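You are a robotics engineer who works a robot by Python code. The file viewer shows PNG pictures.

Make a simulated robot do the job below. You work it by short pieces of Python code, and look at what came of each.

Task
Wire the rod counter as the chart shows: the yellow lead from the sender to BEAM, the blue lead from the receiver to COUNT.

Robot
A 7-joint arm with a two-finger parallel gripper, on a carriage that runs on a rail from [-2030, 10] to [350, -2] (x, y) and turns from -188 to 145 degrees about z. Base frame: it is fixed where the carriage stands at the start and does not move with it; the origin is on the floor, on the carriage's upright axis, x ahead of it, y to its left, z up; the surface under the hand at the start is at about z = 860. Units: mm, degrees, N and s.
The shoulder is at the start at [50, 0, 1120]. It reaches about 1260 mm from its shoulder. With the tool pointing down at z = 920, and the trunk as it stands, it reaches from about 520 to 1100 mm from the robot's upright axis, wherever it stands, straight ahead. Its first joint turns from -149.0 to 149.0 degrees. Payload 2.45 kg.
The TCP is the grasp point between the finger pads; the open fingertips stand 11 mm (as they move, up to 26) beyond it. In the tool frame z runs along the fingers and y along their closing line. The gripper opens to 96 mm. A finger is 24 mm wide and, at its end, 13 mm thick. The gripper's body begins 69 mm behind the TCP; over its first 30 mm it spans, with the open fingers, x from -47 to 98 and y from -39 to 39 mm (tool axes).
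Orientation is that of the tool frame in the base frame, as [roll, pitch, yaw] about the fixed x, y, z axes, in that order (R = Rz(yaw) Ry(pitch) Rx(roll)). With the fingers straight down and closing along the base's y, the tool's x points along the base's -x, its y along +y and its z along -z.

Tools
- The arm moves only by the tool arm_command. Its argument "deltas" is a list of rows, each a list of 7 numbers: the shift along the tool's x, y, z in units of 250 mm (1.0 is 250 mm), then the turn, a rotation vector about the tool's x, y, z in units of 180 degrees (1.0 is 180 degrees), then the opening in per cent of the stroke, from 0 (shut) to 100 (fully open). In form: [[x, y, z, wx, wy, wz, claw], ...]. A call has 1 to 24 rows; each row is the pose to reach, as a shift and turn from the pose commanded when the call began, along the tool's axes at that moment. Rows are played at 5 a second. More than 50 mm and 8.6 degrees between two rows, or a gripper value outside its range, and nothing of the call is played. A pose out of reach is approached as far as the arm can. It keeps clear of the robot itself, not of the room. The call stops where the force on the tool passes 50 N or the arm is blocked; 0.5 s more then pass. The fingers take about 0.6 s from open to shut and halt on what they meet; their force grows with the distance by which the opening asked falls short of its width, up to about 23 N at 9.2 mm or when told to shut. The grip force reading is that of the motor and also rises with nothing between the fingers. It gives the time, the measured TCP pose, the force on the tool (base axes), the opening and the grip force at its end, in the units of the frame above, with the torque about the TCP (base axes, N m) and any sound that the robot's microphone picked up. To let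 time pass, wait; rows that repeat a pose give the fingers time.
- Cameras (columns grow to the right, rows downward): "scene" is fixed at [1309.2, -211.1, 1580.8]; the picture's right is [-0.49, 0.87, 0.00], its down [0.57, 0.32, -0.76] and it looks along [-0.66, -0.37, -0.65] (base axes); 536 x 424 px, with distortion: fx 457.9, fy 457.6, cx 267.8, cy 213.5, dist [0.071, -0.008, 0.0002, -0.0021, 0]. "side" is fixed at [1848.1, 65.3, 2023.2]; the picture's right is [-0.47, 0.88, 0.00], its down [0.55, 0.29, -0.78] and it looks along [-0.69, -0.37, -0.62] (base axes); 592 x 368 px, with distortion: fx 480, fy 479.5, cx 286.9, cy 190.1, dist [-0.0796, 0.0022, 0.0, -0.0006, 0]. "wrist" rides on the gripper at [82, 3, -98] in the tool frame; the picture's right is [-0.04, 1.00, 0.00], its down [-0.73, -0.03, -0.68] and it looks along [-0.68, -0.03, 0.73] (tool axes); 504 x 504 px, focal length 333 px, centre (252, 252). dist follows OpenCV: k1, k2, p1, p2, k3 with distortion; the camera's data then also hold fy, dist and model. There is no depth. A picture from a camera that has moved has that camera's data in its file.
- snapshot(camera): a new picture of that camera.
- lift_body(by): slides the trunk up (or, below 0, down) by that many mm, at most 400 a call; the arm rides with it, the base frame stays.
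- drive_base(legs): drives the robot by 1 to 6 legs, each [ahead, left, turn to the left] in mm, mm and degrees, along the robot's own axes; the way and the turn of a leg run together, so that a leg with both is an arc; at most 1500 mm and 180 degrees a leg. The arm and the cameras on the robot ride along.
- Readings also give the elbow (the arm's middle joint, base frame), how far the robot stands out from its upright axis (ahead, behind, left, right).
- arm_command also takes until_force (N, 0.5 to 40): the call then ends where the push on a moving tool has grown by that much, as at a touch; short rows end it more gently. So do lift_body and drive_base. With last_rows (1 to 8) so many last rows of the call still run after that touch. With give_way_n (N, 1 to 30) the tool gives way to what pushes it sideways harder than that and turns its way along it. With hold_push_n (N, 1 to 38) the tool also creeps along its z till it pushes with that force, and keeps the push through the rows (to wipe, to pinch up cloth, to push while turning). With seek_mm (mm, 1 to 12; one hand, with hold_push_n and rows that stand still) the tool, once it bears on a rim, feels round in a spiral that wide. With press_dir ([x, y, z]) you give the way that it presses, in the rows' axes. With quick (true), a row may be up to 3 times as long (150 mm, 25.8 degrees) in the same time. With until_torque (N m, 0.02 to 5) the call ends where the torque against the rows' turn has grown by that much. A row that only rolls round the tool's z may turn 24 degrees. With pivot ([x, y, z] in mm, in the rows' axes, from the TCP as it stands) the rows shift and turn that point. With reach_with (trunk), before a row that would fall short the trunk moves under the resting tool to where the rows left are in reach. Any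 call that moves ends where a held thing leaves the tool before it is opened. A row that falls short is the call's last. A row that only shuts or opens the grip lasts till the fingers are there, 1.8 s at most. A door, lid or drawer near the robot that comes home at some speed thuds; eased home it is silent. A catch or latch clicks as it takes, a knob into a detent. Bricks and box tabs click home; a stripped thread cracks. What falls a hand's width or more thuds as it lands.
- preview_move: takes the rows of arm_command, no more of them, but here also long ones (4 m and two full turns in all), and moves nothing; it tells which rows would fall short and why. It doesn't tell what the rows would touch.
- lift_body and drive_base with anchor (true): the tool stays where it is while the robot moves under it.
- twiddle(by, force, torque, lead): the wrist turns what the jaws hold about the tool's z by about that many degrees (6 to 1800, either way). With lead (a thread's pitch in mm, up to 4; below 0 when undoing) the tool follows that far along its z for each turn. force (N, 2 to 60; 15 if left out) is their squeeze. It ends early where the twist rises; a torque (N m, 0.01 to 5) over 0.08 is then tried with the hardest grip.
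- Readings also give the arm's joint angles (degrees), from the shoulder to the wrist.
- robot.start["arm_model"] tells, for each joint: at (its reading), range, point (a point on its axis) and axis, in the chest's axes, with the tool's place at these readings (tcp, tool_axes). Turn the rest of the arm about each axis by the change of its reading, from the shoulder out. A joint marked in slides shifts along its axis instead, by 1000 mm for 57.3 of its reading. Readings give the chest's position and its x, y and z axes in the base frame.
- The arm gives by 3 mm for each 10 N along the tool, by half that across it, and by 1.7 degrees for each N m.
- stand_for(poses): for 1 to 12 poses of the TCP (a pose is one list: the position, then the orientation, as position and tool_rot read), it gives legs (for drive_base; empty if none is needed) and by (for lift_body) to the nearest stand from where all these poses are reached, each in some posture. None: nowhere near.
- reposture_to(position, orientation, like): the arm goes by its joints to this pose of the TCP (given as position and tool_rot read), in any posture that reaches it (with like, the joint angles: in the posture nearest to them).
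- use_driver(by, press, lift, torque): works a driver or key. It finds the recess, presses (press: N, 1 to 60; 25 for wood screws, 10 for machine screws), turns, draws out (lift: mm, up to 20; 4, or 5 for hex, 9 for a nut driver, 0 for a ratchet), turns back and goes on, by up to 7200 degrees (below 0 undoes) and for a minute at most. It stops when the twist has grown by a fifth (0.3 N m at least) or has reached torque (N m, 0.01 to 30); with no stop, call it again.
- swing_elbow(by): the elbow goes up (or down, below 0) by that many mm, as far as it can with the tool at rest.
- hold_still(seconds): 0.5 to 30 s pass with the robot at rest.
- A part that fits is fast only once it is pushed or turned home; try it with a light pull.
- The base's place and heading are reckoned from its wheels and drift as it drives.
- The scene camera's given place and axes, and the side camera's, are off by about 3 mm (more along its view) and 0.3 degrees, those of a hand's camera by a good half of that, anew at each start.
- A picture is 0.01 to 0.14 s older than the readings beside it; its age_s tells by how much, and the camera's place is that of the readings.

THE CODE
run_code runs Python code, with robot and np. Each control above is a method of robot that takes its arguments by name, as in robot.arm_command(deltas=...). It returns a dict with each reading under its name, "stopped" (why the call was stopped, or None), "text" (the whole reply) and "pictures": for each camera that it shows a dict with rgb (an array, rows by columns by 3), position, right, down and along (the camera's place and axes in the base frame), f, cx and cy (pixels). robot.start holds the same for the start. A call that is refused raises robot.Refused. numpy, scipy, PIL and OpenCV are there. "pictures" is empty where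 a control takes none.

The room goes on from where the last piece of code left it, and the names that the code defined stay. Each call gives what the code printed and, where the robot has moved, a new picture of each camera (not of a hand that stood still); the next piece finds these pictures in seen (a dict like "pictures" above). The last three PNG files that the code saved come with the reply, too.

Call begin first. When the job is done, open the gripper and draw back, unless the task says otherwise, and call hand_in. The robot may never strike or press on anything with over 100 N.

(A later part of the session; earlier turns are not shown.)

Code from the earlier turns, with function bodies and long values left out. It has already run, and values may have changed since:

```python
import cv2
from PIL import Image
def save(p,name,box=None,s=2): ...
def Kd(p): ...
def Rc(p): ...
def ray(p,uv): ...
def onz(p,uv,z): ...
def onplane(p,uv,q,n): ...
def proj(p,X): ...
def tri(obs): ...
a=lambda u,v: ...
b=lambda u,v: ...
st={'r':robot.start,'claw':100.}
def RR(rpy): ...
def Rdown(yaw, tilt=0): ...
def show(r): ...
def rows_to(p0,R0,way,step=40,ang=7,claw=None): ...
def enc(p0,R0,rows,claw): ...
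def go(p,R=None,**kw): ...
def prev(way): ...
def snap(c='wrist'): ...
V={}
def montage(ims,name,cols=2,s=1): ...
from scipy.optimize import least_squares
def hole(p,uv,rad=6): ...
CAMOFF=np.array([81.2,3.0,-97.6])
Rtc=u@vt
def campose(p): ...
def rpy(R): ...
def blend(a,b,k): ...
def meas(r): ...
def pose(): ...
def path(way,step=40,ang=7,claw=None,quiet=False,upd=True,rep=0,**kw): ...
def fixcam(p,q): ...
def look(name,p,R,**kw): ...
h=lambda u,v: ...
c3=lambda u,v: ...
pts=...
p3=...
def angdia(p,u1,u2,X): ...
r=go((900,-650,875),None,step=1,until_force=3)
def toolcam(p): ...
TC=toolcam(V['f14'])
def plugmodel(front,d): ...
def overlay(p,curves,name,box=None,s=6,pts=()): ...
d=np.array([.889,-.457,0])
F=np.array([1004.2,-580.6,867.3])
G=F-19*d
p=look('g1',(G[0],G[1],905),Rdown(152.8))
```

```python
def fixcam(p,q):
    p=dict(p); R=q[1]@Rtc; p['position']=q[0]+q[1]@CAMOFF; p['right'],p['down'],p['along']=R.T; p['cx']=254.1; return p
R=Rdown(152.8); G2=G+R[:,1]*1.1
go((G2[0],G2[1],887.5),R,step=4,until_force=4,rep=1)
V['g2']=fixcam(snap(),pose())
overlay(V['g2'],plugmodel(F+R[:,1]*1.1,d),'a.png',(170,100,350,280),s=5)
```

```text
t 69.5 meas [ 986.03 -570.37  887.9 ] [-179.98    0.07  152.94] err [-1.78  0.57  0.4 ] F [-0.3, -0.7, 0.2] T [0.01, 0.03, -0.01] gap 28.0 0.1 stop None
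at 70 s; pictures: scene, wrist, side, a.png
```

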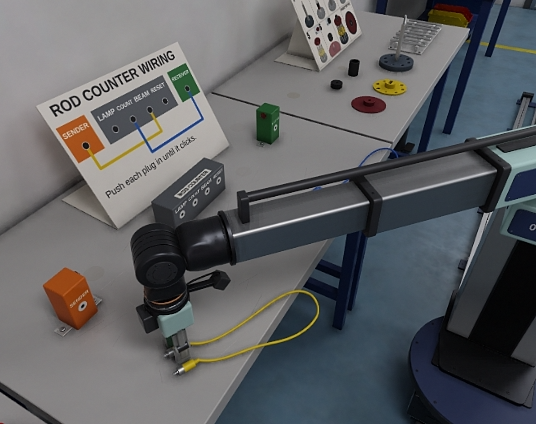

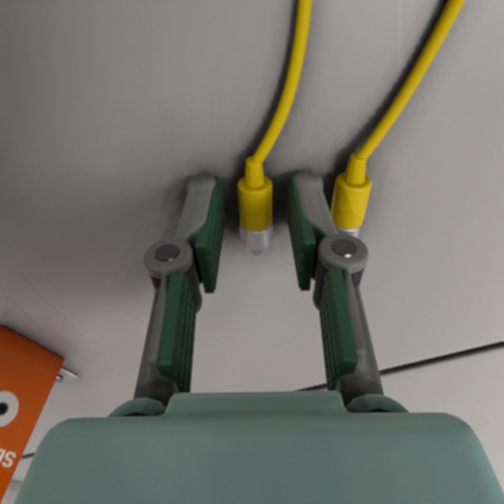

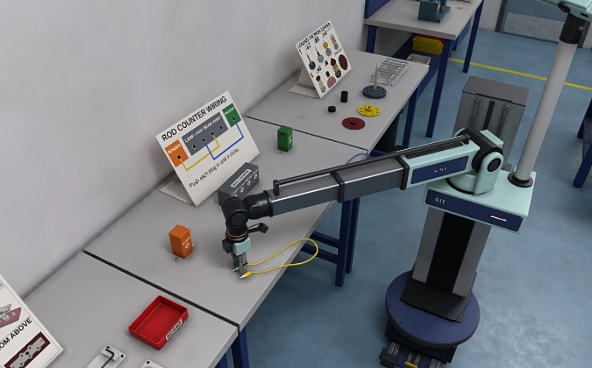

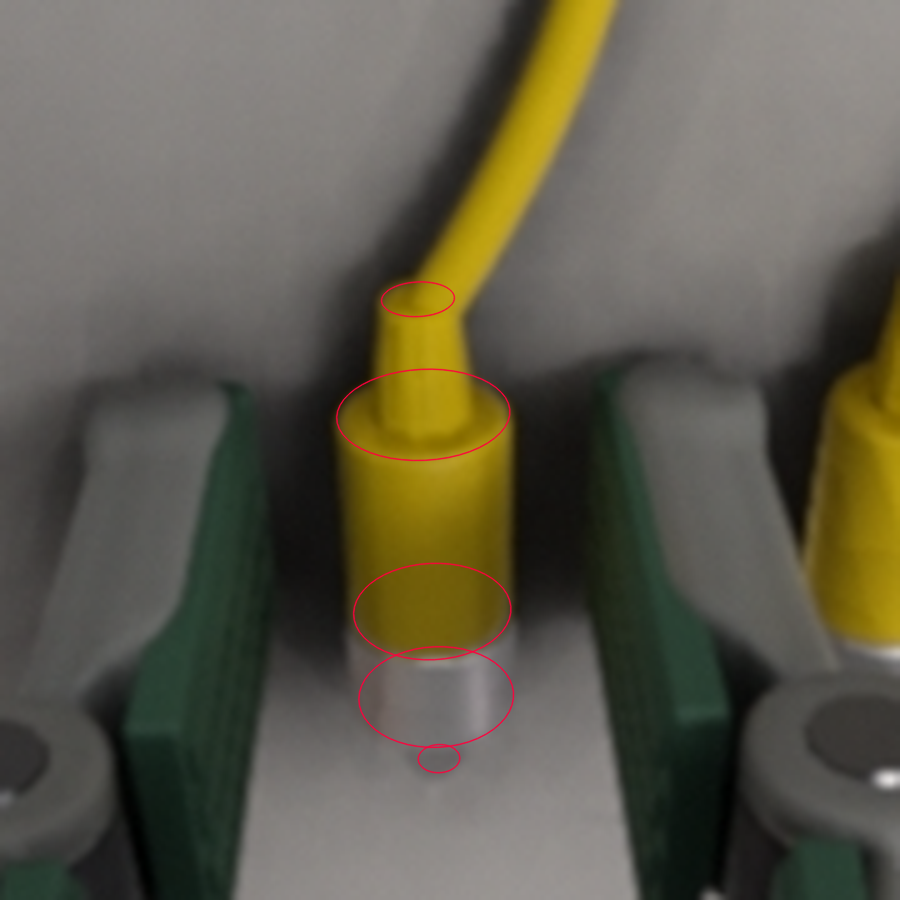

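```python
def grip(vals):
    r=robot.arm_command(deltas=[[0,0,0,0,0,0,float(v)] for v in vals]); st['claw']=float(vals[-1]); st['r']=r
    print('grip',r['finger_gap'],r['gripper_force'],r['contact_force'],r['torque'],r['stopped'],[l for l in r['text'].split('\n') if 'sound' in l or 'hear' in l]); return r
grip([24,19,14,8,0,0])
V['g3']=fixcam(snap(),pose()); q=pose(); print(q[0])
go(q[0]+[0,0,40],None,step=10,rep=1)
V['g4']=fixcam(snap(),pose())
PL=(np.array([-19,0,20.2]),np.array([-1.,0,0]))
overlay(toolcam(V['g3']),plugmodel(*PL),'a.png',(200,140,310,270),s=7)
overlay(toolcam(V['g4']),plugmodel(*PL),'b.png',(200,140,310,270),s=7)
```

```text
grip 15.1 23.2 [-0.1, -0.6, 0.1] [-0.04, 0.0, -0.01] None []
[ 987.45 -570.82  887.58]
t 73.0 meas [ 986.41 -570.47  928.53] [-179.96    0.02  152.98] err [-1.04  0.36  0.95] F [0.3, -0.4, 0.6] T [-0.01, 0.0, -0.02] gap 15.1 23.3 stop None
at 73 s; pictures: scene, wrist, side, a.png, b.png
```

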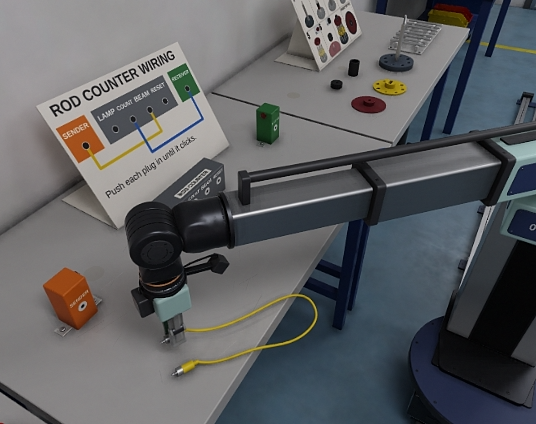

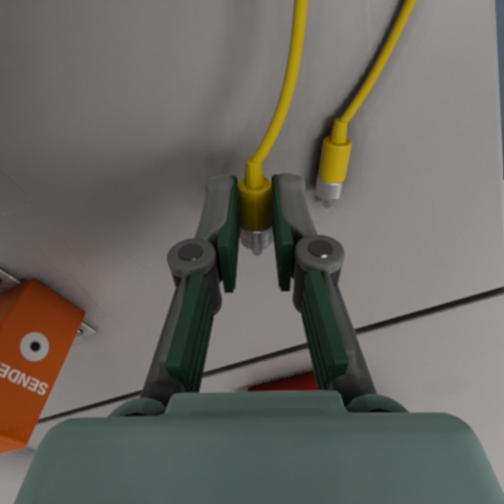

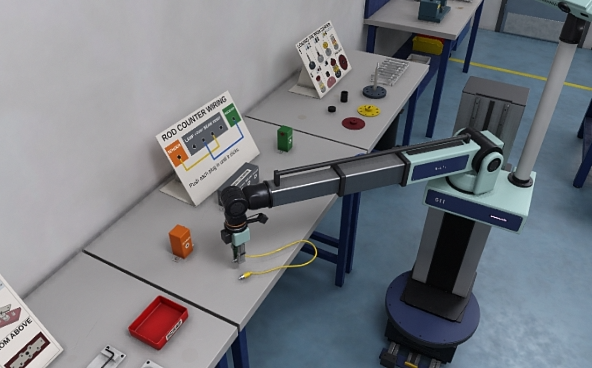

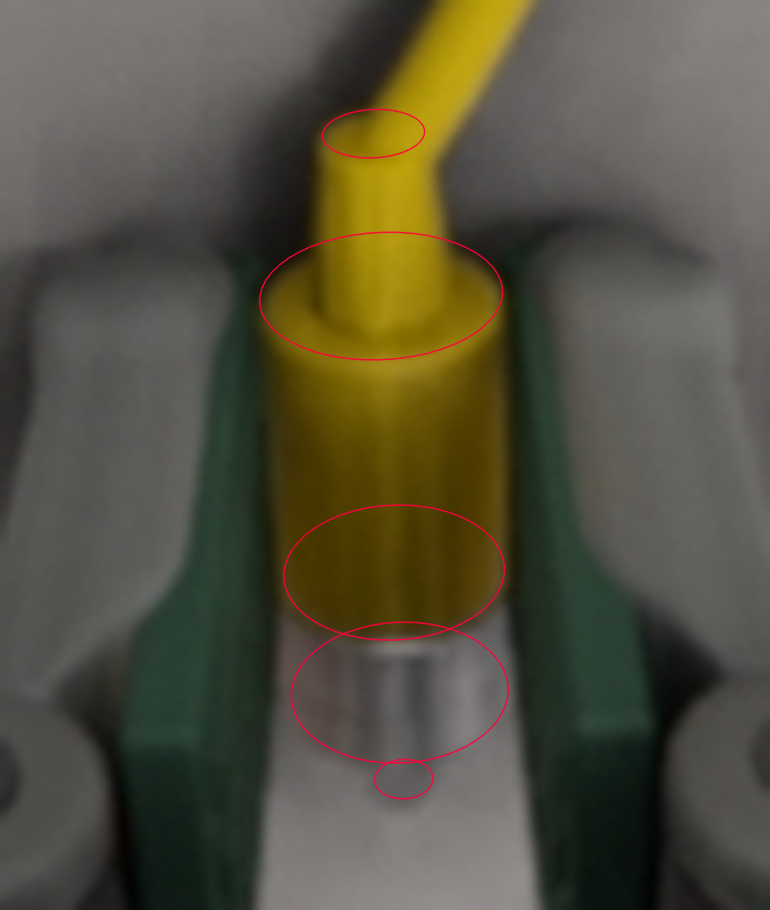

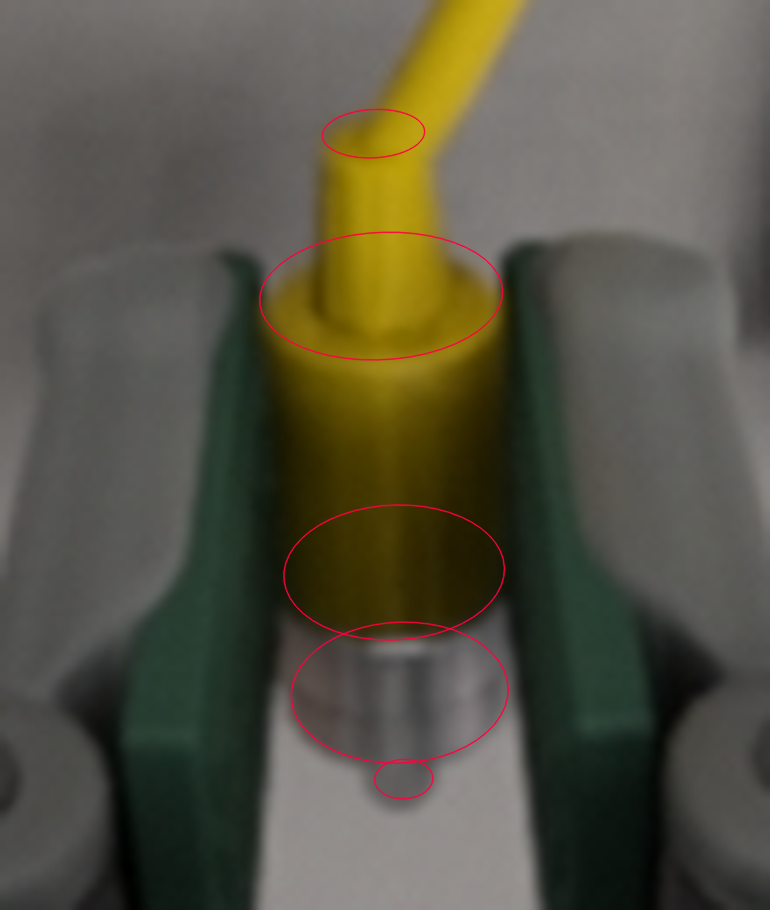

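```python
go((930,-650,928),Rdown(130),step=15,ang=4)
a1=snap('scene')
go((830,-685,928),Rdown(110),step=15,ang=4)
a2=snap('scene')
montage([a1,a2],'a.png',s=1.5)
```

```text
t 75.2 meas [ 930.09 -647.76  927.54] [-179.96   -0.09  129.94] err [ 0.09  2.24 -0.46] F [-0.3, 0.0, 0.4] T [-0.01, 0.0, -0.01] gap 15.1 23.1 stop None
t 77.3 meas [ 829.92 -684.54  928.08] [179.99   0.11 110.03] err [-0.08  0.46  0.08] F [0.8, 0.6, -0.5] T [-0.01, -0.01, 0.01] gap 15.1 22.7 stop None
at 77 s; pictures: scene, wrist, side, a.png
```

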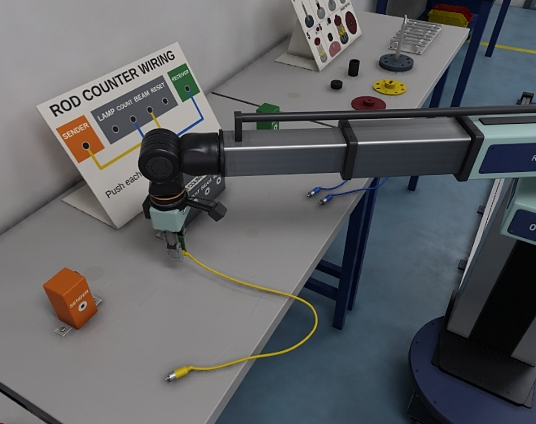

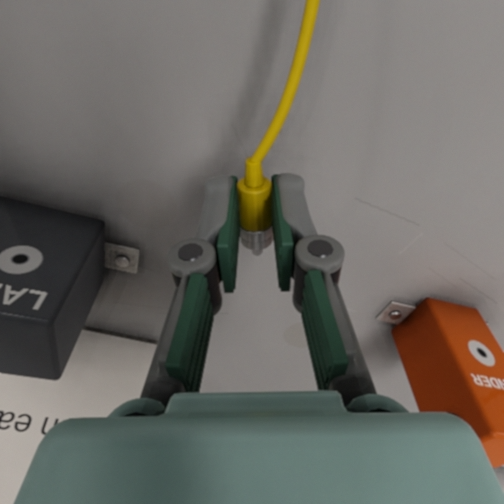

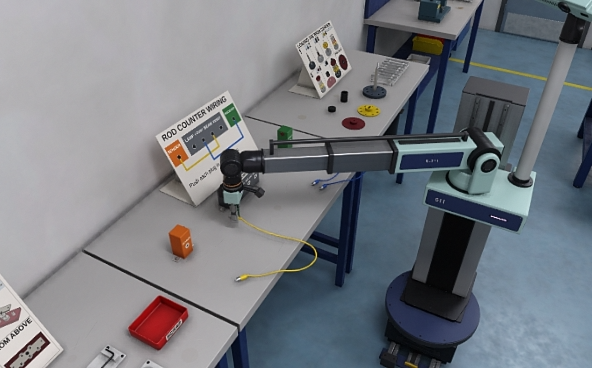

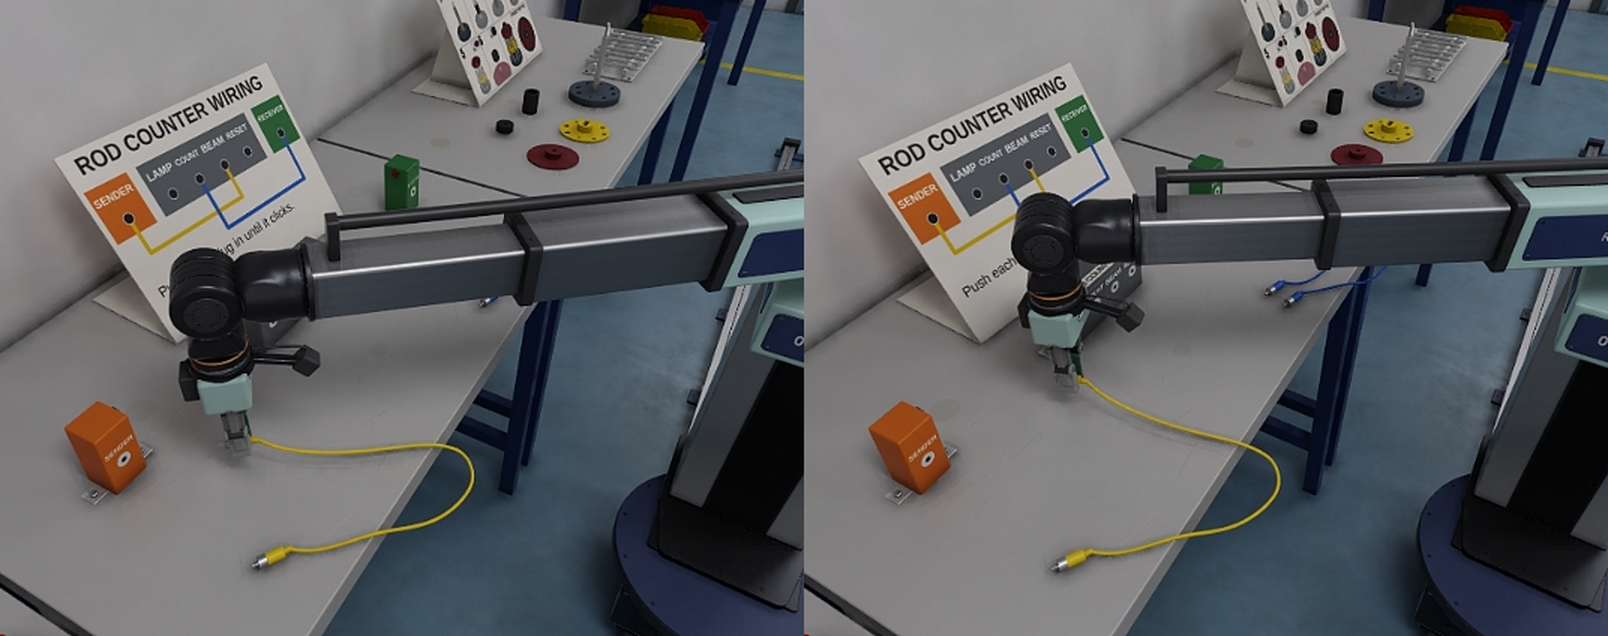

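```python
go((730,-695,927),Rdown(97),step=15,ang=4)
p=look('i1',(632.3,-705,926),Rdown(90),step=15,ang=4)
def ring(X,r,n=np.array([0,1.,0])):
    a=np.cross(n,[0,0,1.]); t=np.linspace(0,2*np.pi,49)[:,None]; return np.array(X)+r*(np.cos(t)*a+np.sin(t)*np.array([0,0,1.]))
PL=(np.array([-19.5,0,20.0]),np.array([-1.,0,0]))
def held(q): return q[0]+q[1]@PL[0], q[1]@PL[1]
B=np.array([632.3,-753.3,906.0])
overlay(p,plugmodel(*held(pose()))+[ring(B,10),ring(B,3.2),ring(B+[48,0,0],10),ring(B-[48,0,0],10)],'a.png',(140,160,380,340),s=5)
```

```text
t 79.4 meas [ 731.5  -695.77  928.69] [179.89  -0.26  97.22] err [ 1.5  -0.77  1.69] F [0.2, 0.1, 0.0] T [-0.01, 0.0, -0.02] gap 15.1 22.7 stop None
t 81.2 meas [ 631.72 -706.04  924.38] [179.97  -0.01  90.26] err [-0.58 -1.04 -1.62] F [0.1, 0.5, -0.3] T [0.0, -0.02, -0.01] gap 15.1 23.0 stop None
at 81 s; pictures: scene, wrist, side, a.png
```

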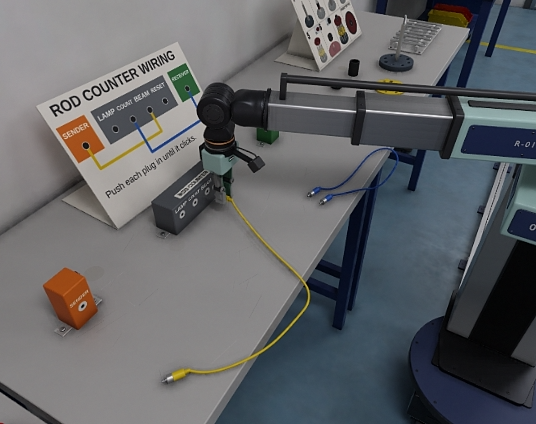

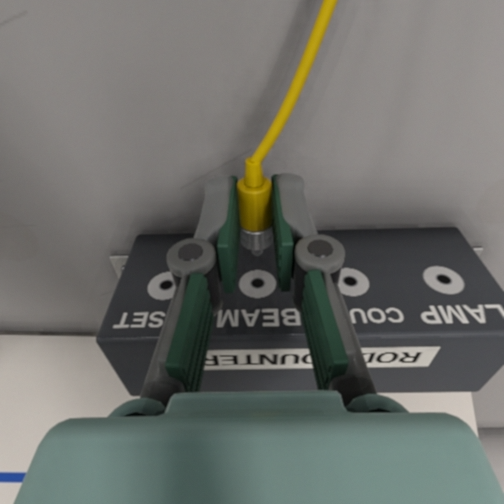

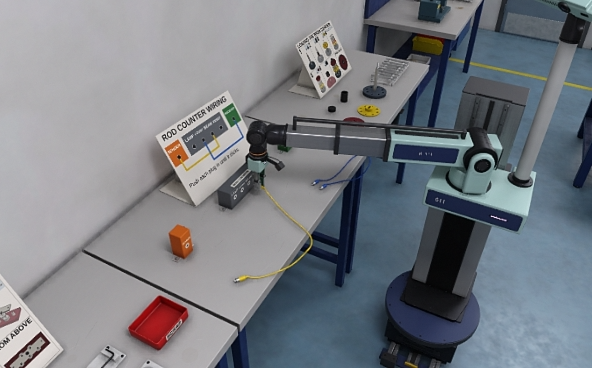

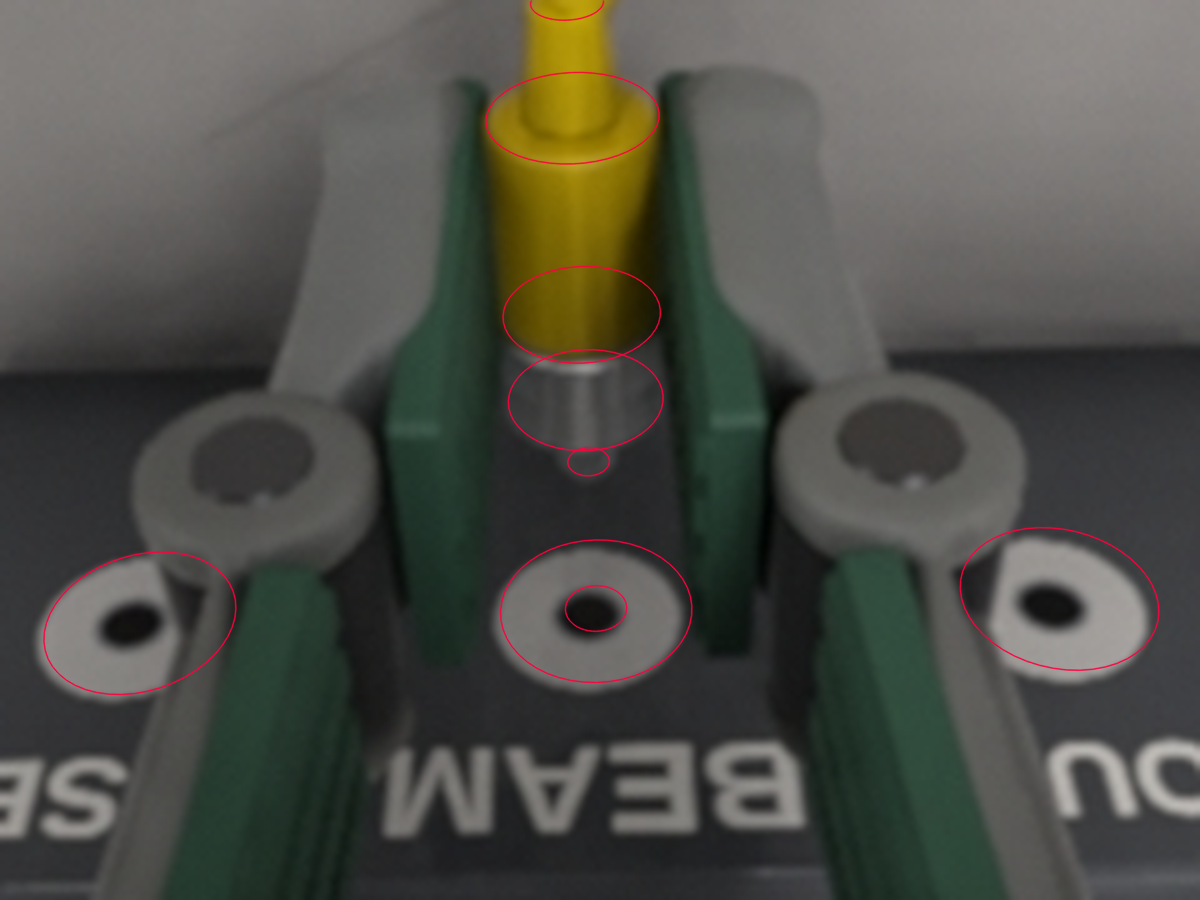

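```python
def holefit(p,Xs,rad=7):
    uv=[hole(p,proj(p,X),rad) for X in Xs]
    s=least_squares(lambda t:np.r_[np.concatenate([proj(p,X+t)-u for X,u in zip(Xs,uv)])/.2,t/2],np.zeros(3))
    return s.x,s.fun
Xs=[B,B+[48,0,0],B-[48,0,0]]
t,f=holefit(p,Xs); print(t,f)
B1=B+t
print('onplane',onplane(p,hole(p,proj(p,B),7),B,[0,1,0]))
tgt=lambda H,gap,R=Rdown(90): np.array(H)+R[:,0]*(8+gap)-R@PL[0]
p=look('i2',tgt(B1,8),Rdown(90),step=3,upd=False)
t,f=holefit(p,[x-B+B1 for x in Xs]); print(t,f)
overlay(p,plugmodel(*held(pose()))+[ring(B1,10),ring(B1,3.2),ring(B1+[48,0,0],10),ring(B1-[48,0,0],10)],'a.png',(140,160,380,340),s=5)
```

```text
[-0.85 -0.4   0.68] [-0.18 -0.07  0.02 -2.64  0.18  2.73 -0.43 -0.2   0.34]
onplane [ 631.48 -753.3   907.05]
t 82.7 meas [ 631.41 -717.87  926.32] [-180.     -0.07   90.18] err [-0.04  0.33 -0.36] F [0.1, 0.3, -0.8] T [-0.01, -0.02, 0.0] gap 15.1 22.8 stop None
[ 0.18 -0.27  0.27] [-1.62  0.47  0.7  -3.48  0.92  3.05  0.09 -0.13  0.14]
at 83 s; pictures: scene, wrist, side, a.png
```

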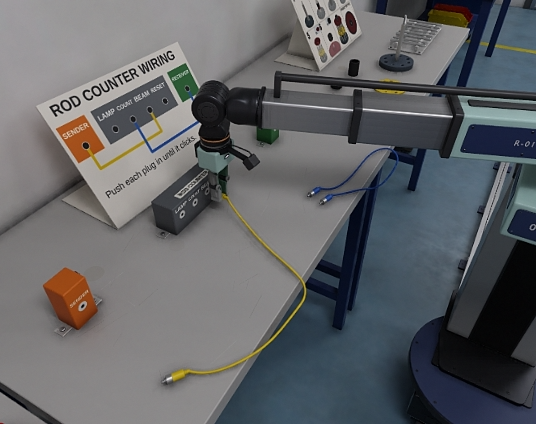

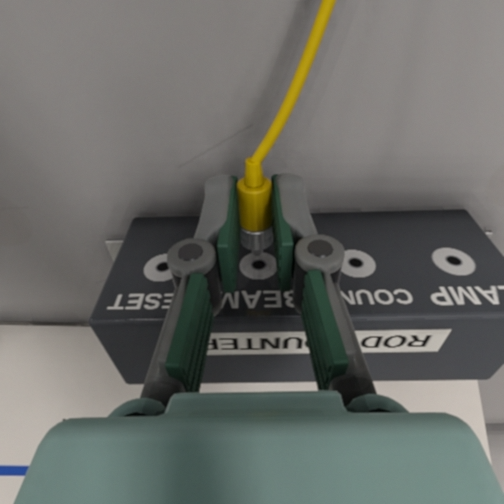

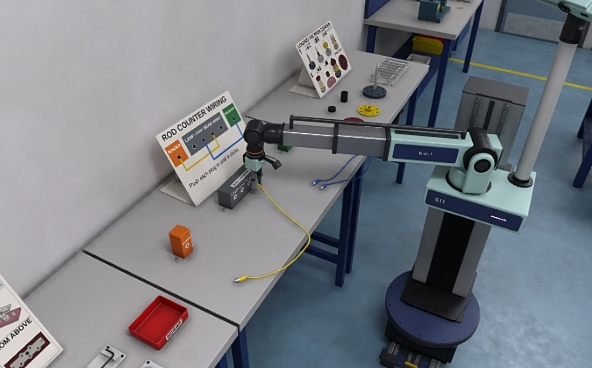

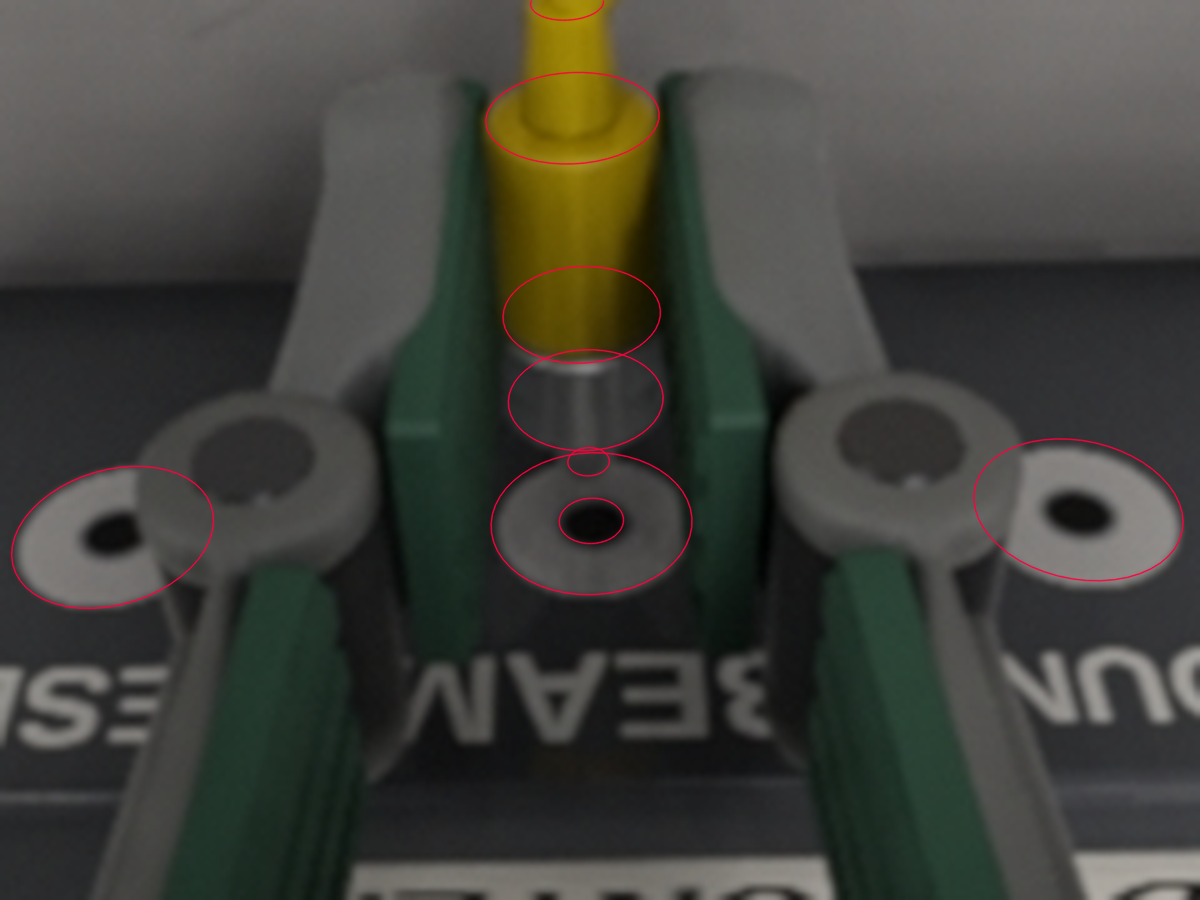

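```python
B2=B1+[0.45,-0.2,0.3]
go(tgt(B2,3),Rdown(90),step=2,upd=False,rep=1)
r=go(tgt(B2,-8),Rdown(90),step=.7,upd=False,until_force=5); print(r['text'])
p=fixcam(snap(),pose()); V['i3']=p
print('goal',tgt(B2,-8))
overlay(p,plugmodel(*held(pose()))+[ring(B2,10),ring(B2+[48,0,0],10),ring(B2-[48,0,0],10)],'a.png',(140,160,380,340),s=5)
```

```text
t 83.6 meas [ 632.29 -722.7   926.71] [-179.95   -0.11   90.24] err [ 0.4   0.7  -0.27] F [0.9, -0.2, -0.5] T [0.01, 0.03, 0.01] gap 15.1 23.2 stop None
t 85.5 meas [ 631.24 -725.68  925.41] [179.87  -0.37  90.32] err [-0.66 -2.27 -1.57] F [1.7, -0.4, -0.4] T [0.01, 0.01, -0.02] gap 15.1 23.5 stop stopped in row 7: the force on the tool changed by as much as was asked; the commanded pose now lies on the row's line, as far along as the tool got
t: 85.5
position: [631.1, -725.7, 924.9]
tool_rot: [179.9, -0.4, 90.3]
contact_force: [1.7, -0.4, -0.4]
torque: [0.01, 0.01, -0.02]
finger_gap: 15.1
gripper_force: 23.5
joint angles: [68.3, 91.6, 9.2, 9.2, 0.2, -91.8, 21.3]
elbow: [594.5, -632.7, 1140.3]
joints allow a turn about the tool's z of: [150.0, -190.0]
trunk travel left (down, up): [-625.0, 85.0]
robot x, y, heading: [293.5, -2.7, -0.2]
stands out: [387.0, 2535.0, 282.0, 773.0]
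chest position: [295.0, -0.9, 1119.6]
chest axes: [[1.0, -0.0023, -0.0001], [0.0023, 1.0, 0.0], [0.0001, 0.0, 1.0]]
stopped in row 7: the force on the tool changed by as much as was asked; the commanded pose now lies on the row's line, as far along as the tool got
goal [ 631.9  -734.4   926.98]
at 86 s; pictures: scene, wrist, side, a.png
```

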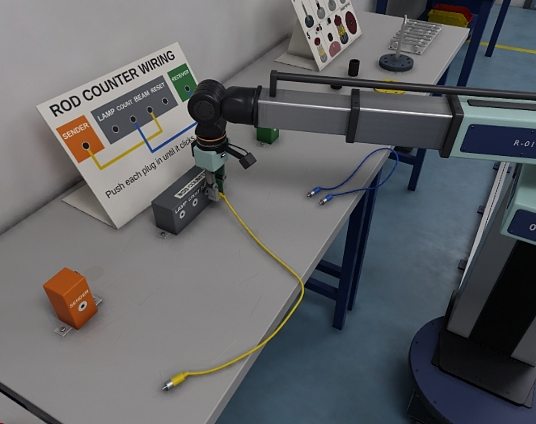

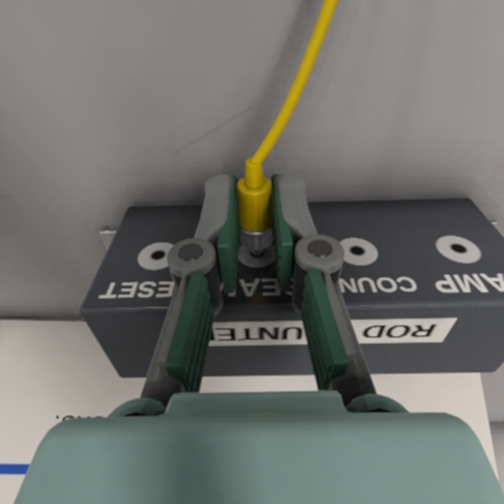

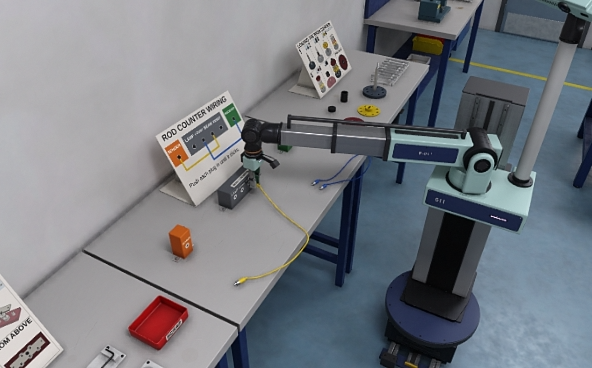

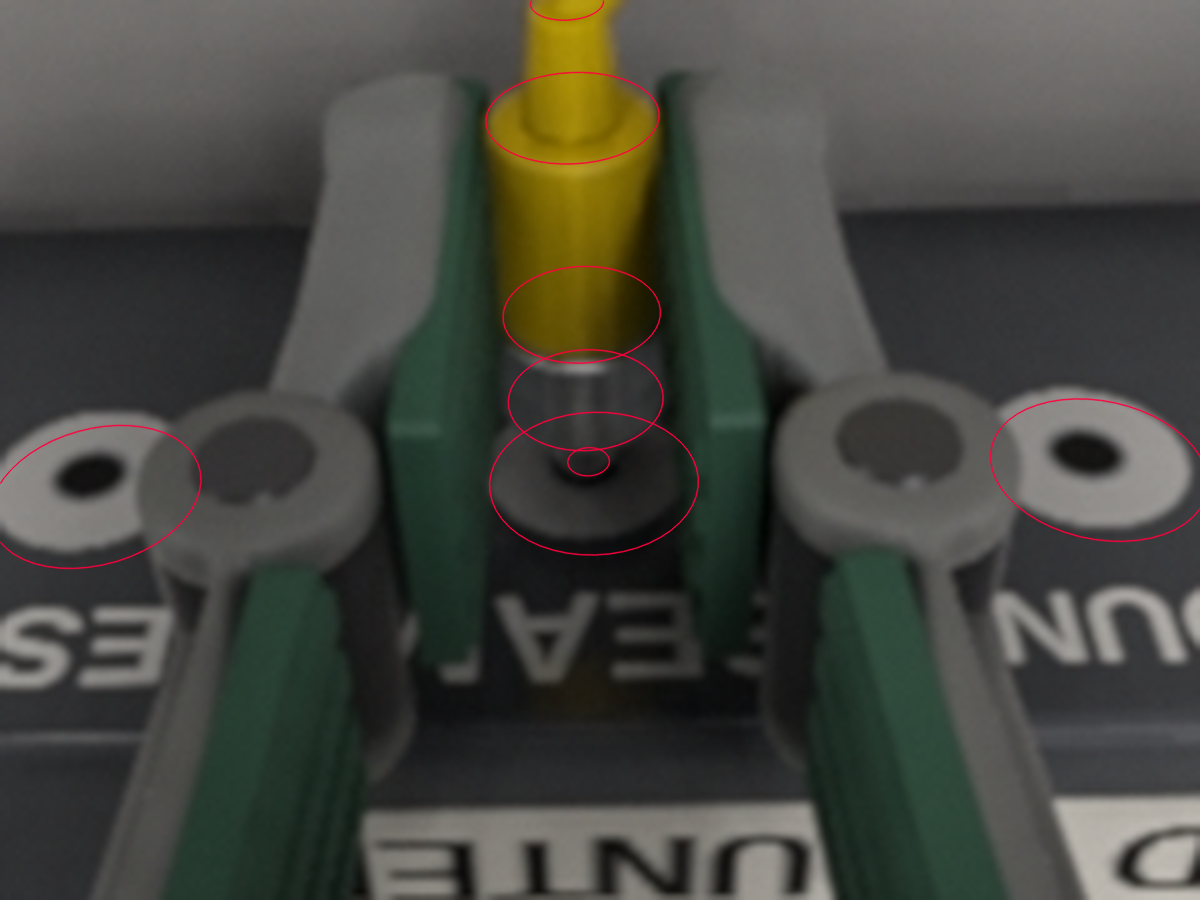

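```python
q0=tgt(B2,0); st['cmd']=(np.array([q0[0],-726.6,q0[2]]),Rdown(90)); st['n']=5
p=fixcam(snap(),pose())
t,f=holefit(p,[B2+[48,0,0],B2-[48,0,0],B2+[96,0,0]]); print(t,f)
def step(dv,n=3,**kw):
    q=pose(); r=go(q[0]+np.array(dv,float),q[1],upd=False,rep=n,quiet=True,**kw)
    ex=[l for l in r['text'].split('\n') if 'mean' in l]
    print('cmd',pose()[0],'meas',st['m'][0],rpy(st['m'][1]),'F',r['contact_force'],'T',r['torque'],ex,r['finger_gap']); return r
for i in range(3):
    r=step([0,-.7,0])
    if np.linalg.norm(r['contact_force'])>9: break
print(r['text'])
```

```text
[-0.47 -0.98 -0.03] [-1.62 -1.18  0.72  6.08  0.92 -4.78 -0.23 -0.49 -0.01]
cmd [ 631.9  -727.3   926.98] meas [ 631.89 -725.75  925.54] [-179.66   -0.18   89.81] F [0.7, 0.7, -2.4] T [0.07, -0.03, 0.04] ['mean force: [0.82, 0.76, -2.12]'] 15.1
cmd [ 631.9  -728.    926.98] meas [ 631.96 -726.98  925.21] [-179.77   -0.12   89.82] F [-0.4, 4.0, -2.6] T [0.14, -0.01, -0.03] ['mean force: [-0.56, 2.63, -2.73]'] 15.1
cmd [ 631.9  -728.7   926.98] meas [ 631.9  -727.85  925.52] [-179.93   -0.06   89.9 ] F [1.6, 4.0, -3.1] T [0.13, -0.02, -0.01] ['mean force: [0.67, 3.06, -2.96]'] 15.1
t: 88.3
position: [631.4, -727.3, 924.9]
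tool_rot: [-179.9, 0.0, 89.9]
contact_force: [1.6, 4.0, -3.1]
mean force: [0.67, 3.06, -2.96]
torque: [0.13, -0.02, -0.01]
finger_gap: 15.1
gripper_force: 22.9
joint angles: [68.3, 91.6, 9.2, 9.2, 0.0, -91.8, 21.7]
elbow: [594.4, -636.2, 1138.9]
joints allow a turn about the tool's z of: [150.0, -190.0]
trunk travel left (down, up): [-625.0, 85.0]
robot x, y, heading: [293.5, -2.7, -0.2]
stands out: [388.0, 2535.0, 282.0, 774.0]
chest position: [295.1, -0.8, 1119.6]
chest axes: [[1.0, -0.0021, -0.0002], [0.0021, 1.0, 0.0], [0.0002, 0.0, 1.0]]
at 88 s; pictures: scene, wrist, side
```

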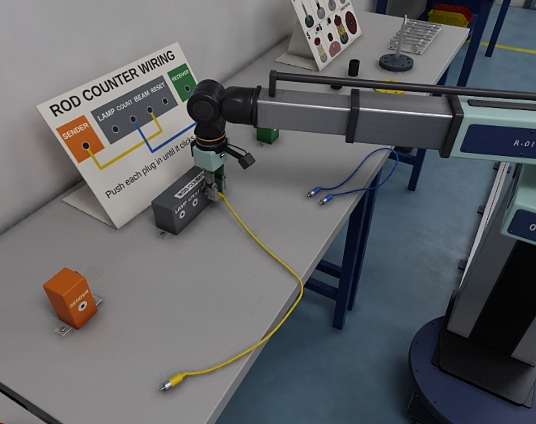

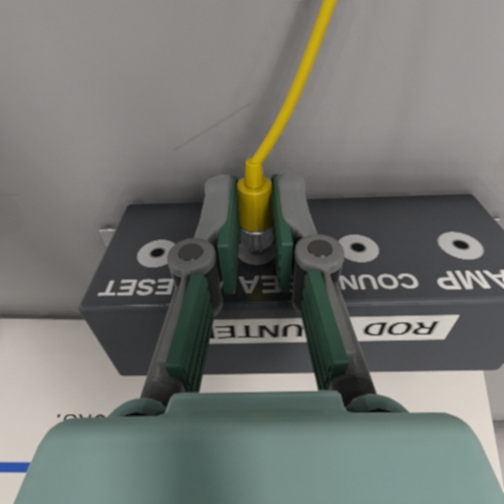

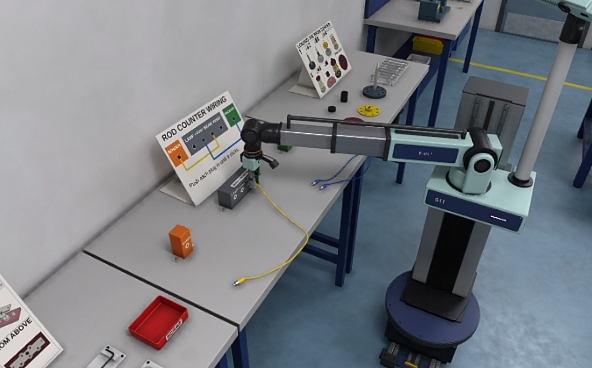

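```python
r=step([0,0,-1.1])
for i in range(8):
    r=step([0,-.9,0])
    if np.linalg.norm(r['contact_force'])>14 or 'click' in r['text']: break
print(r['text'])
p=fixcam(snap(),pose()); overlay(p,plugmodel(*held(pose())),'a.png',(140,140,380,320),s=5)
```

```text
cmd [ 631.9  -728.7   925.88] meas [ 632.29 -727.49  925.12] [-179.98    0.14   89.86] F [0.1, 0.6, -0.8] T [0.03, -0.01, 0.0] ['mean force: [0.8, 1.58, -0.79]'] 15.1
cmd [ 631.9  -729.6   925.88] meas [ 632.11 -727.77  925.32] [-179.98    0.01   89.94] F [1.0, 3.3, -0.2] T [0.1, -0.01, -0.01] ['mean force: [0.84, 2.94, -0.22]'] 15.1
cmd [ 631.9  -730.5   925.88] meas [ 632.12 -727.77  925.32] [179.96   0.01  89.94] F [0.5, 3.2, -0.4] T [0.07, 0.0, -0.01] ['mean force: [1.07, 3.52, -0.04]'] 15.1
cmd [ 631.9  -731.4   925.88] meas [ 633.34 -728.09  924.61] [-179.94   -0.12   90.01] F [2.7, 5.1, 0.2] T [0.1, -0.05, 0.07] ['mean force: [1.62, 4.74, -0.33]'] 15.1
cmd [ 631.9  -732.3   925.88] meas [ 631.93 -729.36  926.56] [-179.93   -0.32   90.01] F [0.9, 6.5, -2.0] T [0.19, -0.04, 0.02] ['mean force: [1.63, 5.83, -2.17]'] 15.1
cmd [ 631.9  -733.2   925.88] meas [ 631.93 -729.37  926.57] [-179.93   -0.31   90.01] F [1.5, 6.2, -3.5] T [0.22, -0.02, 0.04] ['mean force: [1.09, 5.99, -2.43]'] 15.1
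cmd [ 631.9  -734.1   925.88] meas [ 631.98 -729.75  926.54] [-179.93   -0.3    90.01] F [0.7, 7.6, -1.6] T [0.18, 0.0, 0.03] ['mean force: [1.0, 7.64, -0.51]'] 15.1
cmd [ 631.9  -735.    925.88] meas [ 632.42 -729.79  926.54] [-179.89   -0.35   89.9 ] F [0.5, 9.1, 0.0] T [0.17, -0.02, 0.01] ['mean force: [0.43, 8.82, -0.44]'] 15.1
cmd [ 631.9  -735.9   925.88] meas [ 632.54 -730.56  926.08] [-179.96   -0.48   90.01] F [1.2, 10.5, -1.0] T [0.21, -0.04, 0.04] ['mean force: [0.98, 9.99, -0.63]'] 15.1
t: 96.7
position: [632.5, -730.2, 926.5]
tool_rot: [180.0, -0.5, 90.0]
contact_force: [1.2, 10.5, -1.0]
mean force: [0.98, 9.99, -0.63]
torque: [0.21, -0.04, 0.04]
finger_gap: 15.1
gripper_force: 22.9
joint angles: [68.4, 91.6, 9.4, 9.4, 0.2, -92.1, 21.5]
elbow: [596.8, -640.2, 1139.9]
joints allow a turn about the tool's z of: [150.0, -190.0]
trunk travel left (down, up): [-625.0, 85.0]
robot x, y, heading: [293.5, -2.7, -0.2]
stands out: [387.0, 2535.0, 283.0, 779.0]
chest position: [294.8, -0.2, 1120.3]
chest axes: [[1.0, -0.0021, -0.0001], [0.0021, 1.0, -0.0007], [0.0001, 0.0007, 1.0]]
at 97 s; pictures: scene, wrist, side, a.png
```

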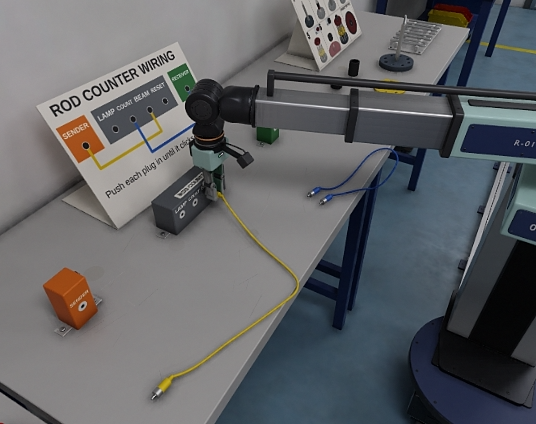

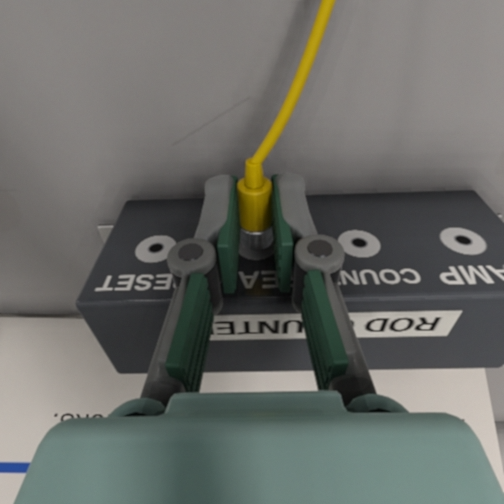

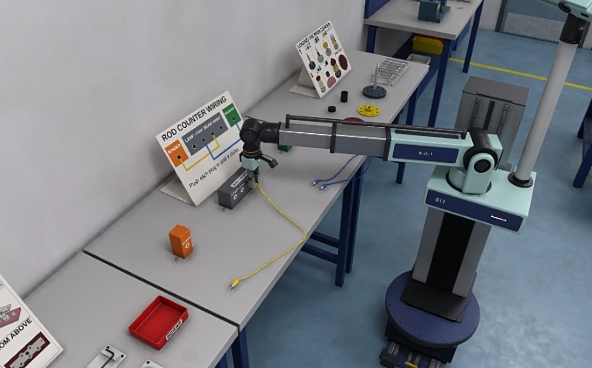

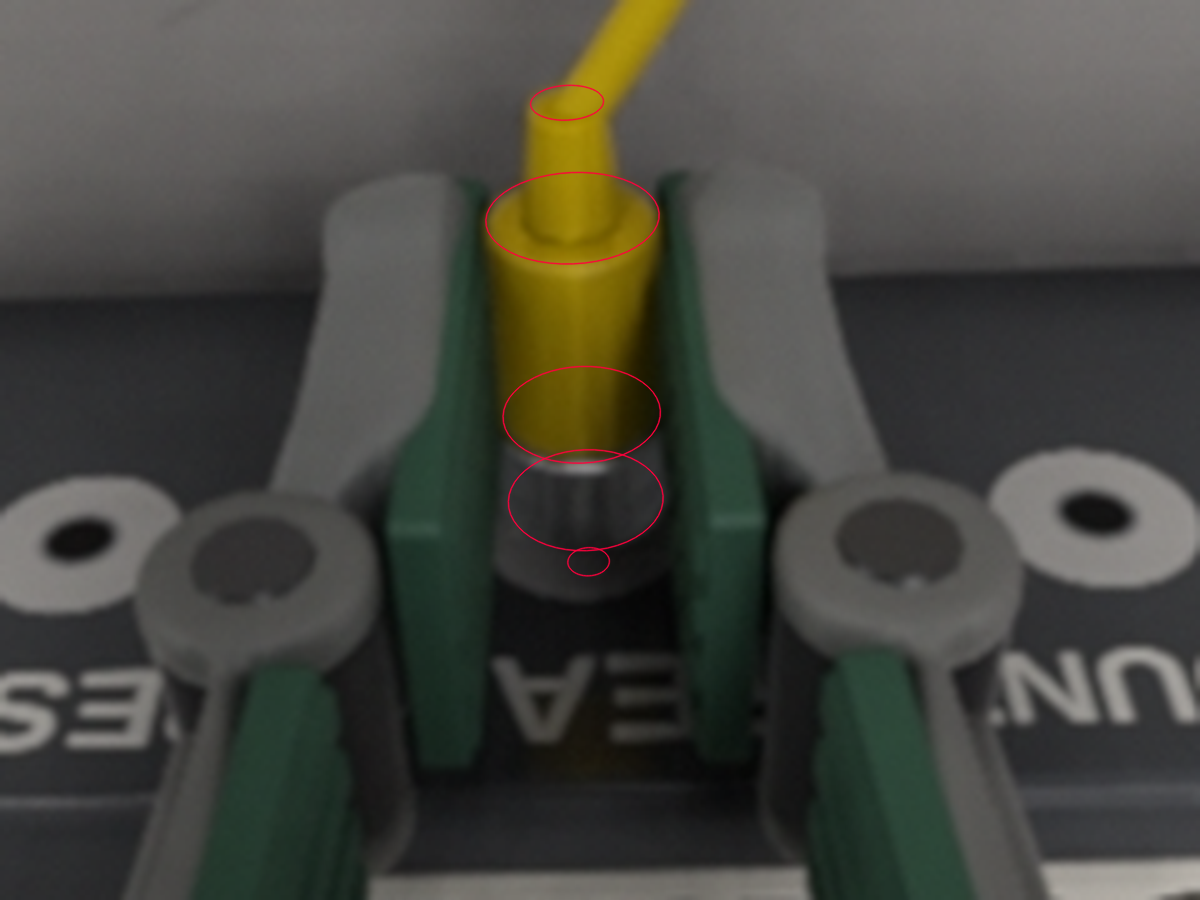

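```python
for i in range(6):
    r=step([0,-1.5,0],n=1)
    if np.linalg.norm(r['contact_force'])>20 or 'click' in r['text']: break
print(r['text'])
p=fixcam(snap(),pose()); overlay(p,plugmodel(*held(pose())),'a.png',(140,140,380,320),s=5)
```

```text
cmd [ 631.9  -737.4   925.88] meas [ 631.63 -732.3   926.19] [-179.91   -0.59   89.96] F [1.1, 11.3, -1.2] T [0.27, -0.05, 0.04] [] 15.1
   >> ['heard: snap']
cmd [ 631.9  -738.9   925.88] meas [ 632.15 -733.93  926.21] [-179.88   -0.44   89.9 ] F [0.8, 9.4, -0.5] T [0.21, 0.02, 0.03] [] 15.1
cmd [ 631.9  -740.4   925.88] meas [ 631.57 -734.77  926.65] [-179.86   -0.5    89.87] F [0.4, 10.4, -1.0] T [0.17, -0.01, -0.03] [] 15.1
cmd [ 631.9  -741.9   925.88] meas [ 631.56 -734.85  926.69] [-179.86   -0.54   89.9 ] F [0.4, 12.4, -0.7] T [0.23, -0.01, 0.02] [] 15.1
cmd [ 631.9  -743.4   925.88] meas [ 632.17 -735.32  925.99] [-179.91   -0.72   89.94] F [1.1, 15.8, -0.9] T [0.27, 0.01, 0.02] [] 15.1
cmd [ 631.9  -744.9   925.88] meas [ 631.64 -734.72  925.81] [-179.96   -0.9    89.95] F [0.9, 21.5, 0.3] T [0.31, 0.01, 0.03] [] 15.1
t: 100.2
position: [631.9, -735.0, 926.3]
tool_rot: [-180.0, -0.9, 89.9]
contact_force: [0.9, 21.5, 0.3]
torque: [0.31, 0.01, 0.03]
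finger_gap: 15.1
gripper_force: 23.2
joint angles: [68.6, 91.5, 9.5, 9.5, 0.3, -92.4, 21.3]
elbow: [596.5, -647.6, 1135.6]
joints allow a turn about the tool's z of: [150.0, -190.0]
trunk travel left (down, up): [-625.0, 85.0]
robot x, y, heading: [293.5, -2.7, -0.2]
stands out: [387.0, 2535.0, 284.0, 785.0]
chest position: [296.3, 0.1, 1121.0]
chest axes: [[1.0, -0.002, -0.0001], [0.002, 1.0, -0.0016], [0.0001, 0.0016, 1.0]]
at 100 s; pictures: scene, wrist, side, a.png
```

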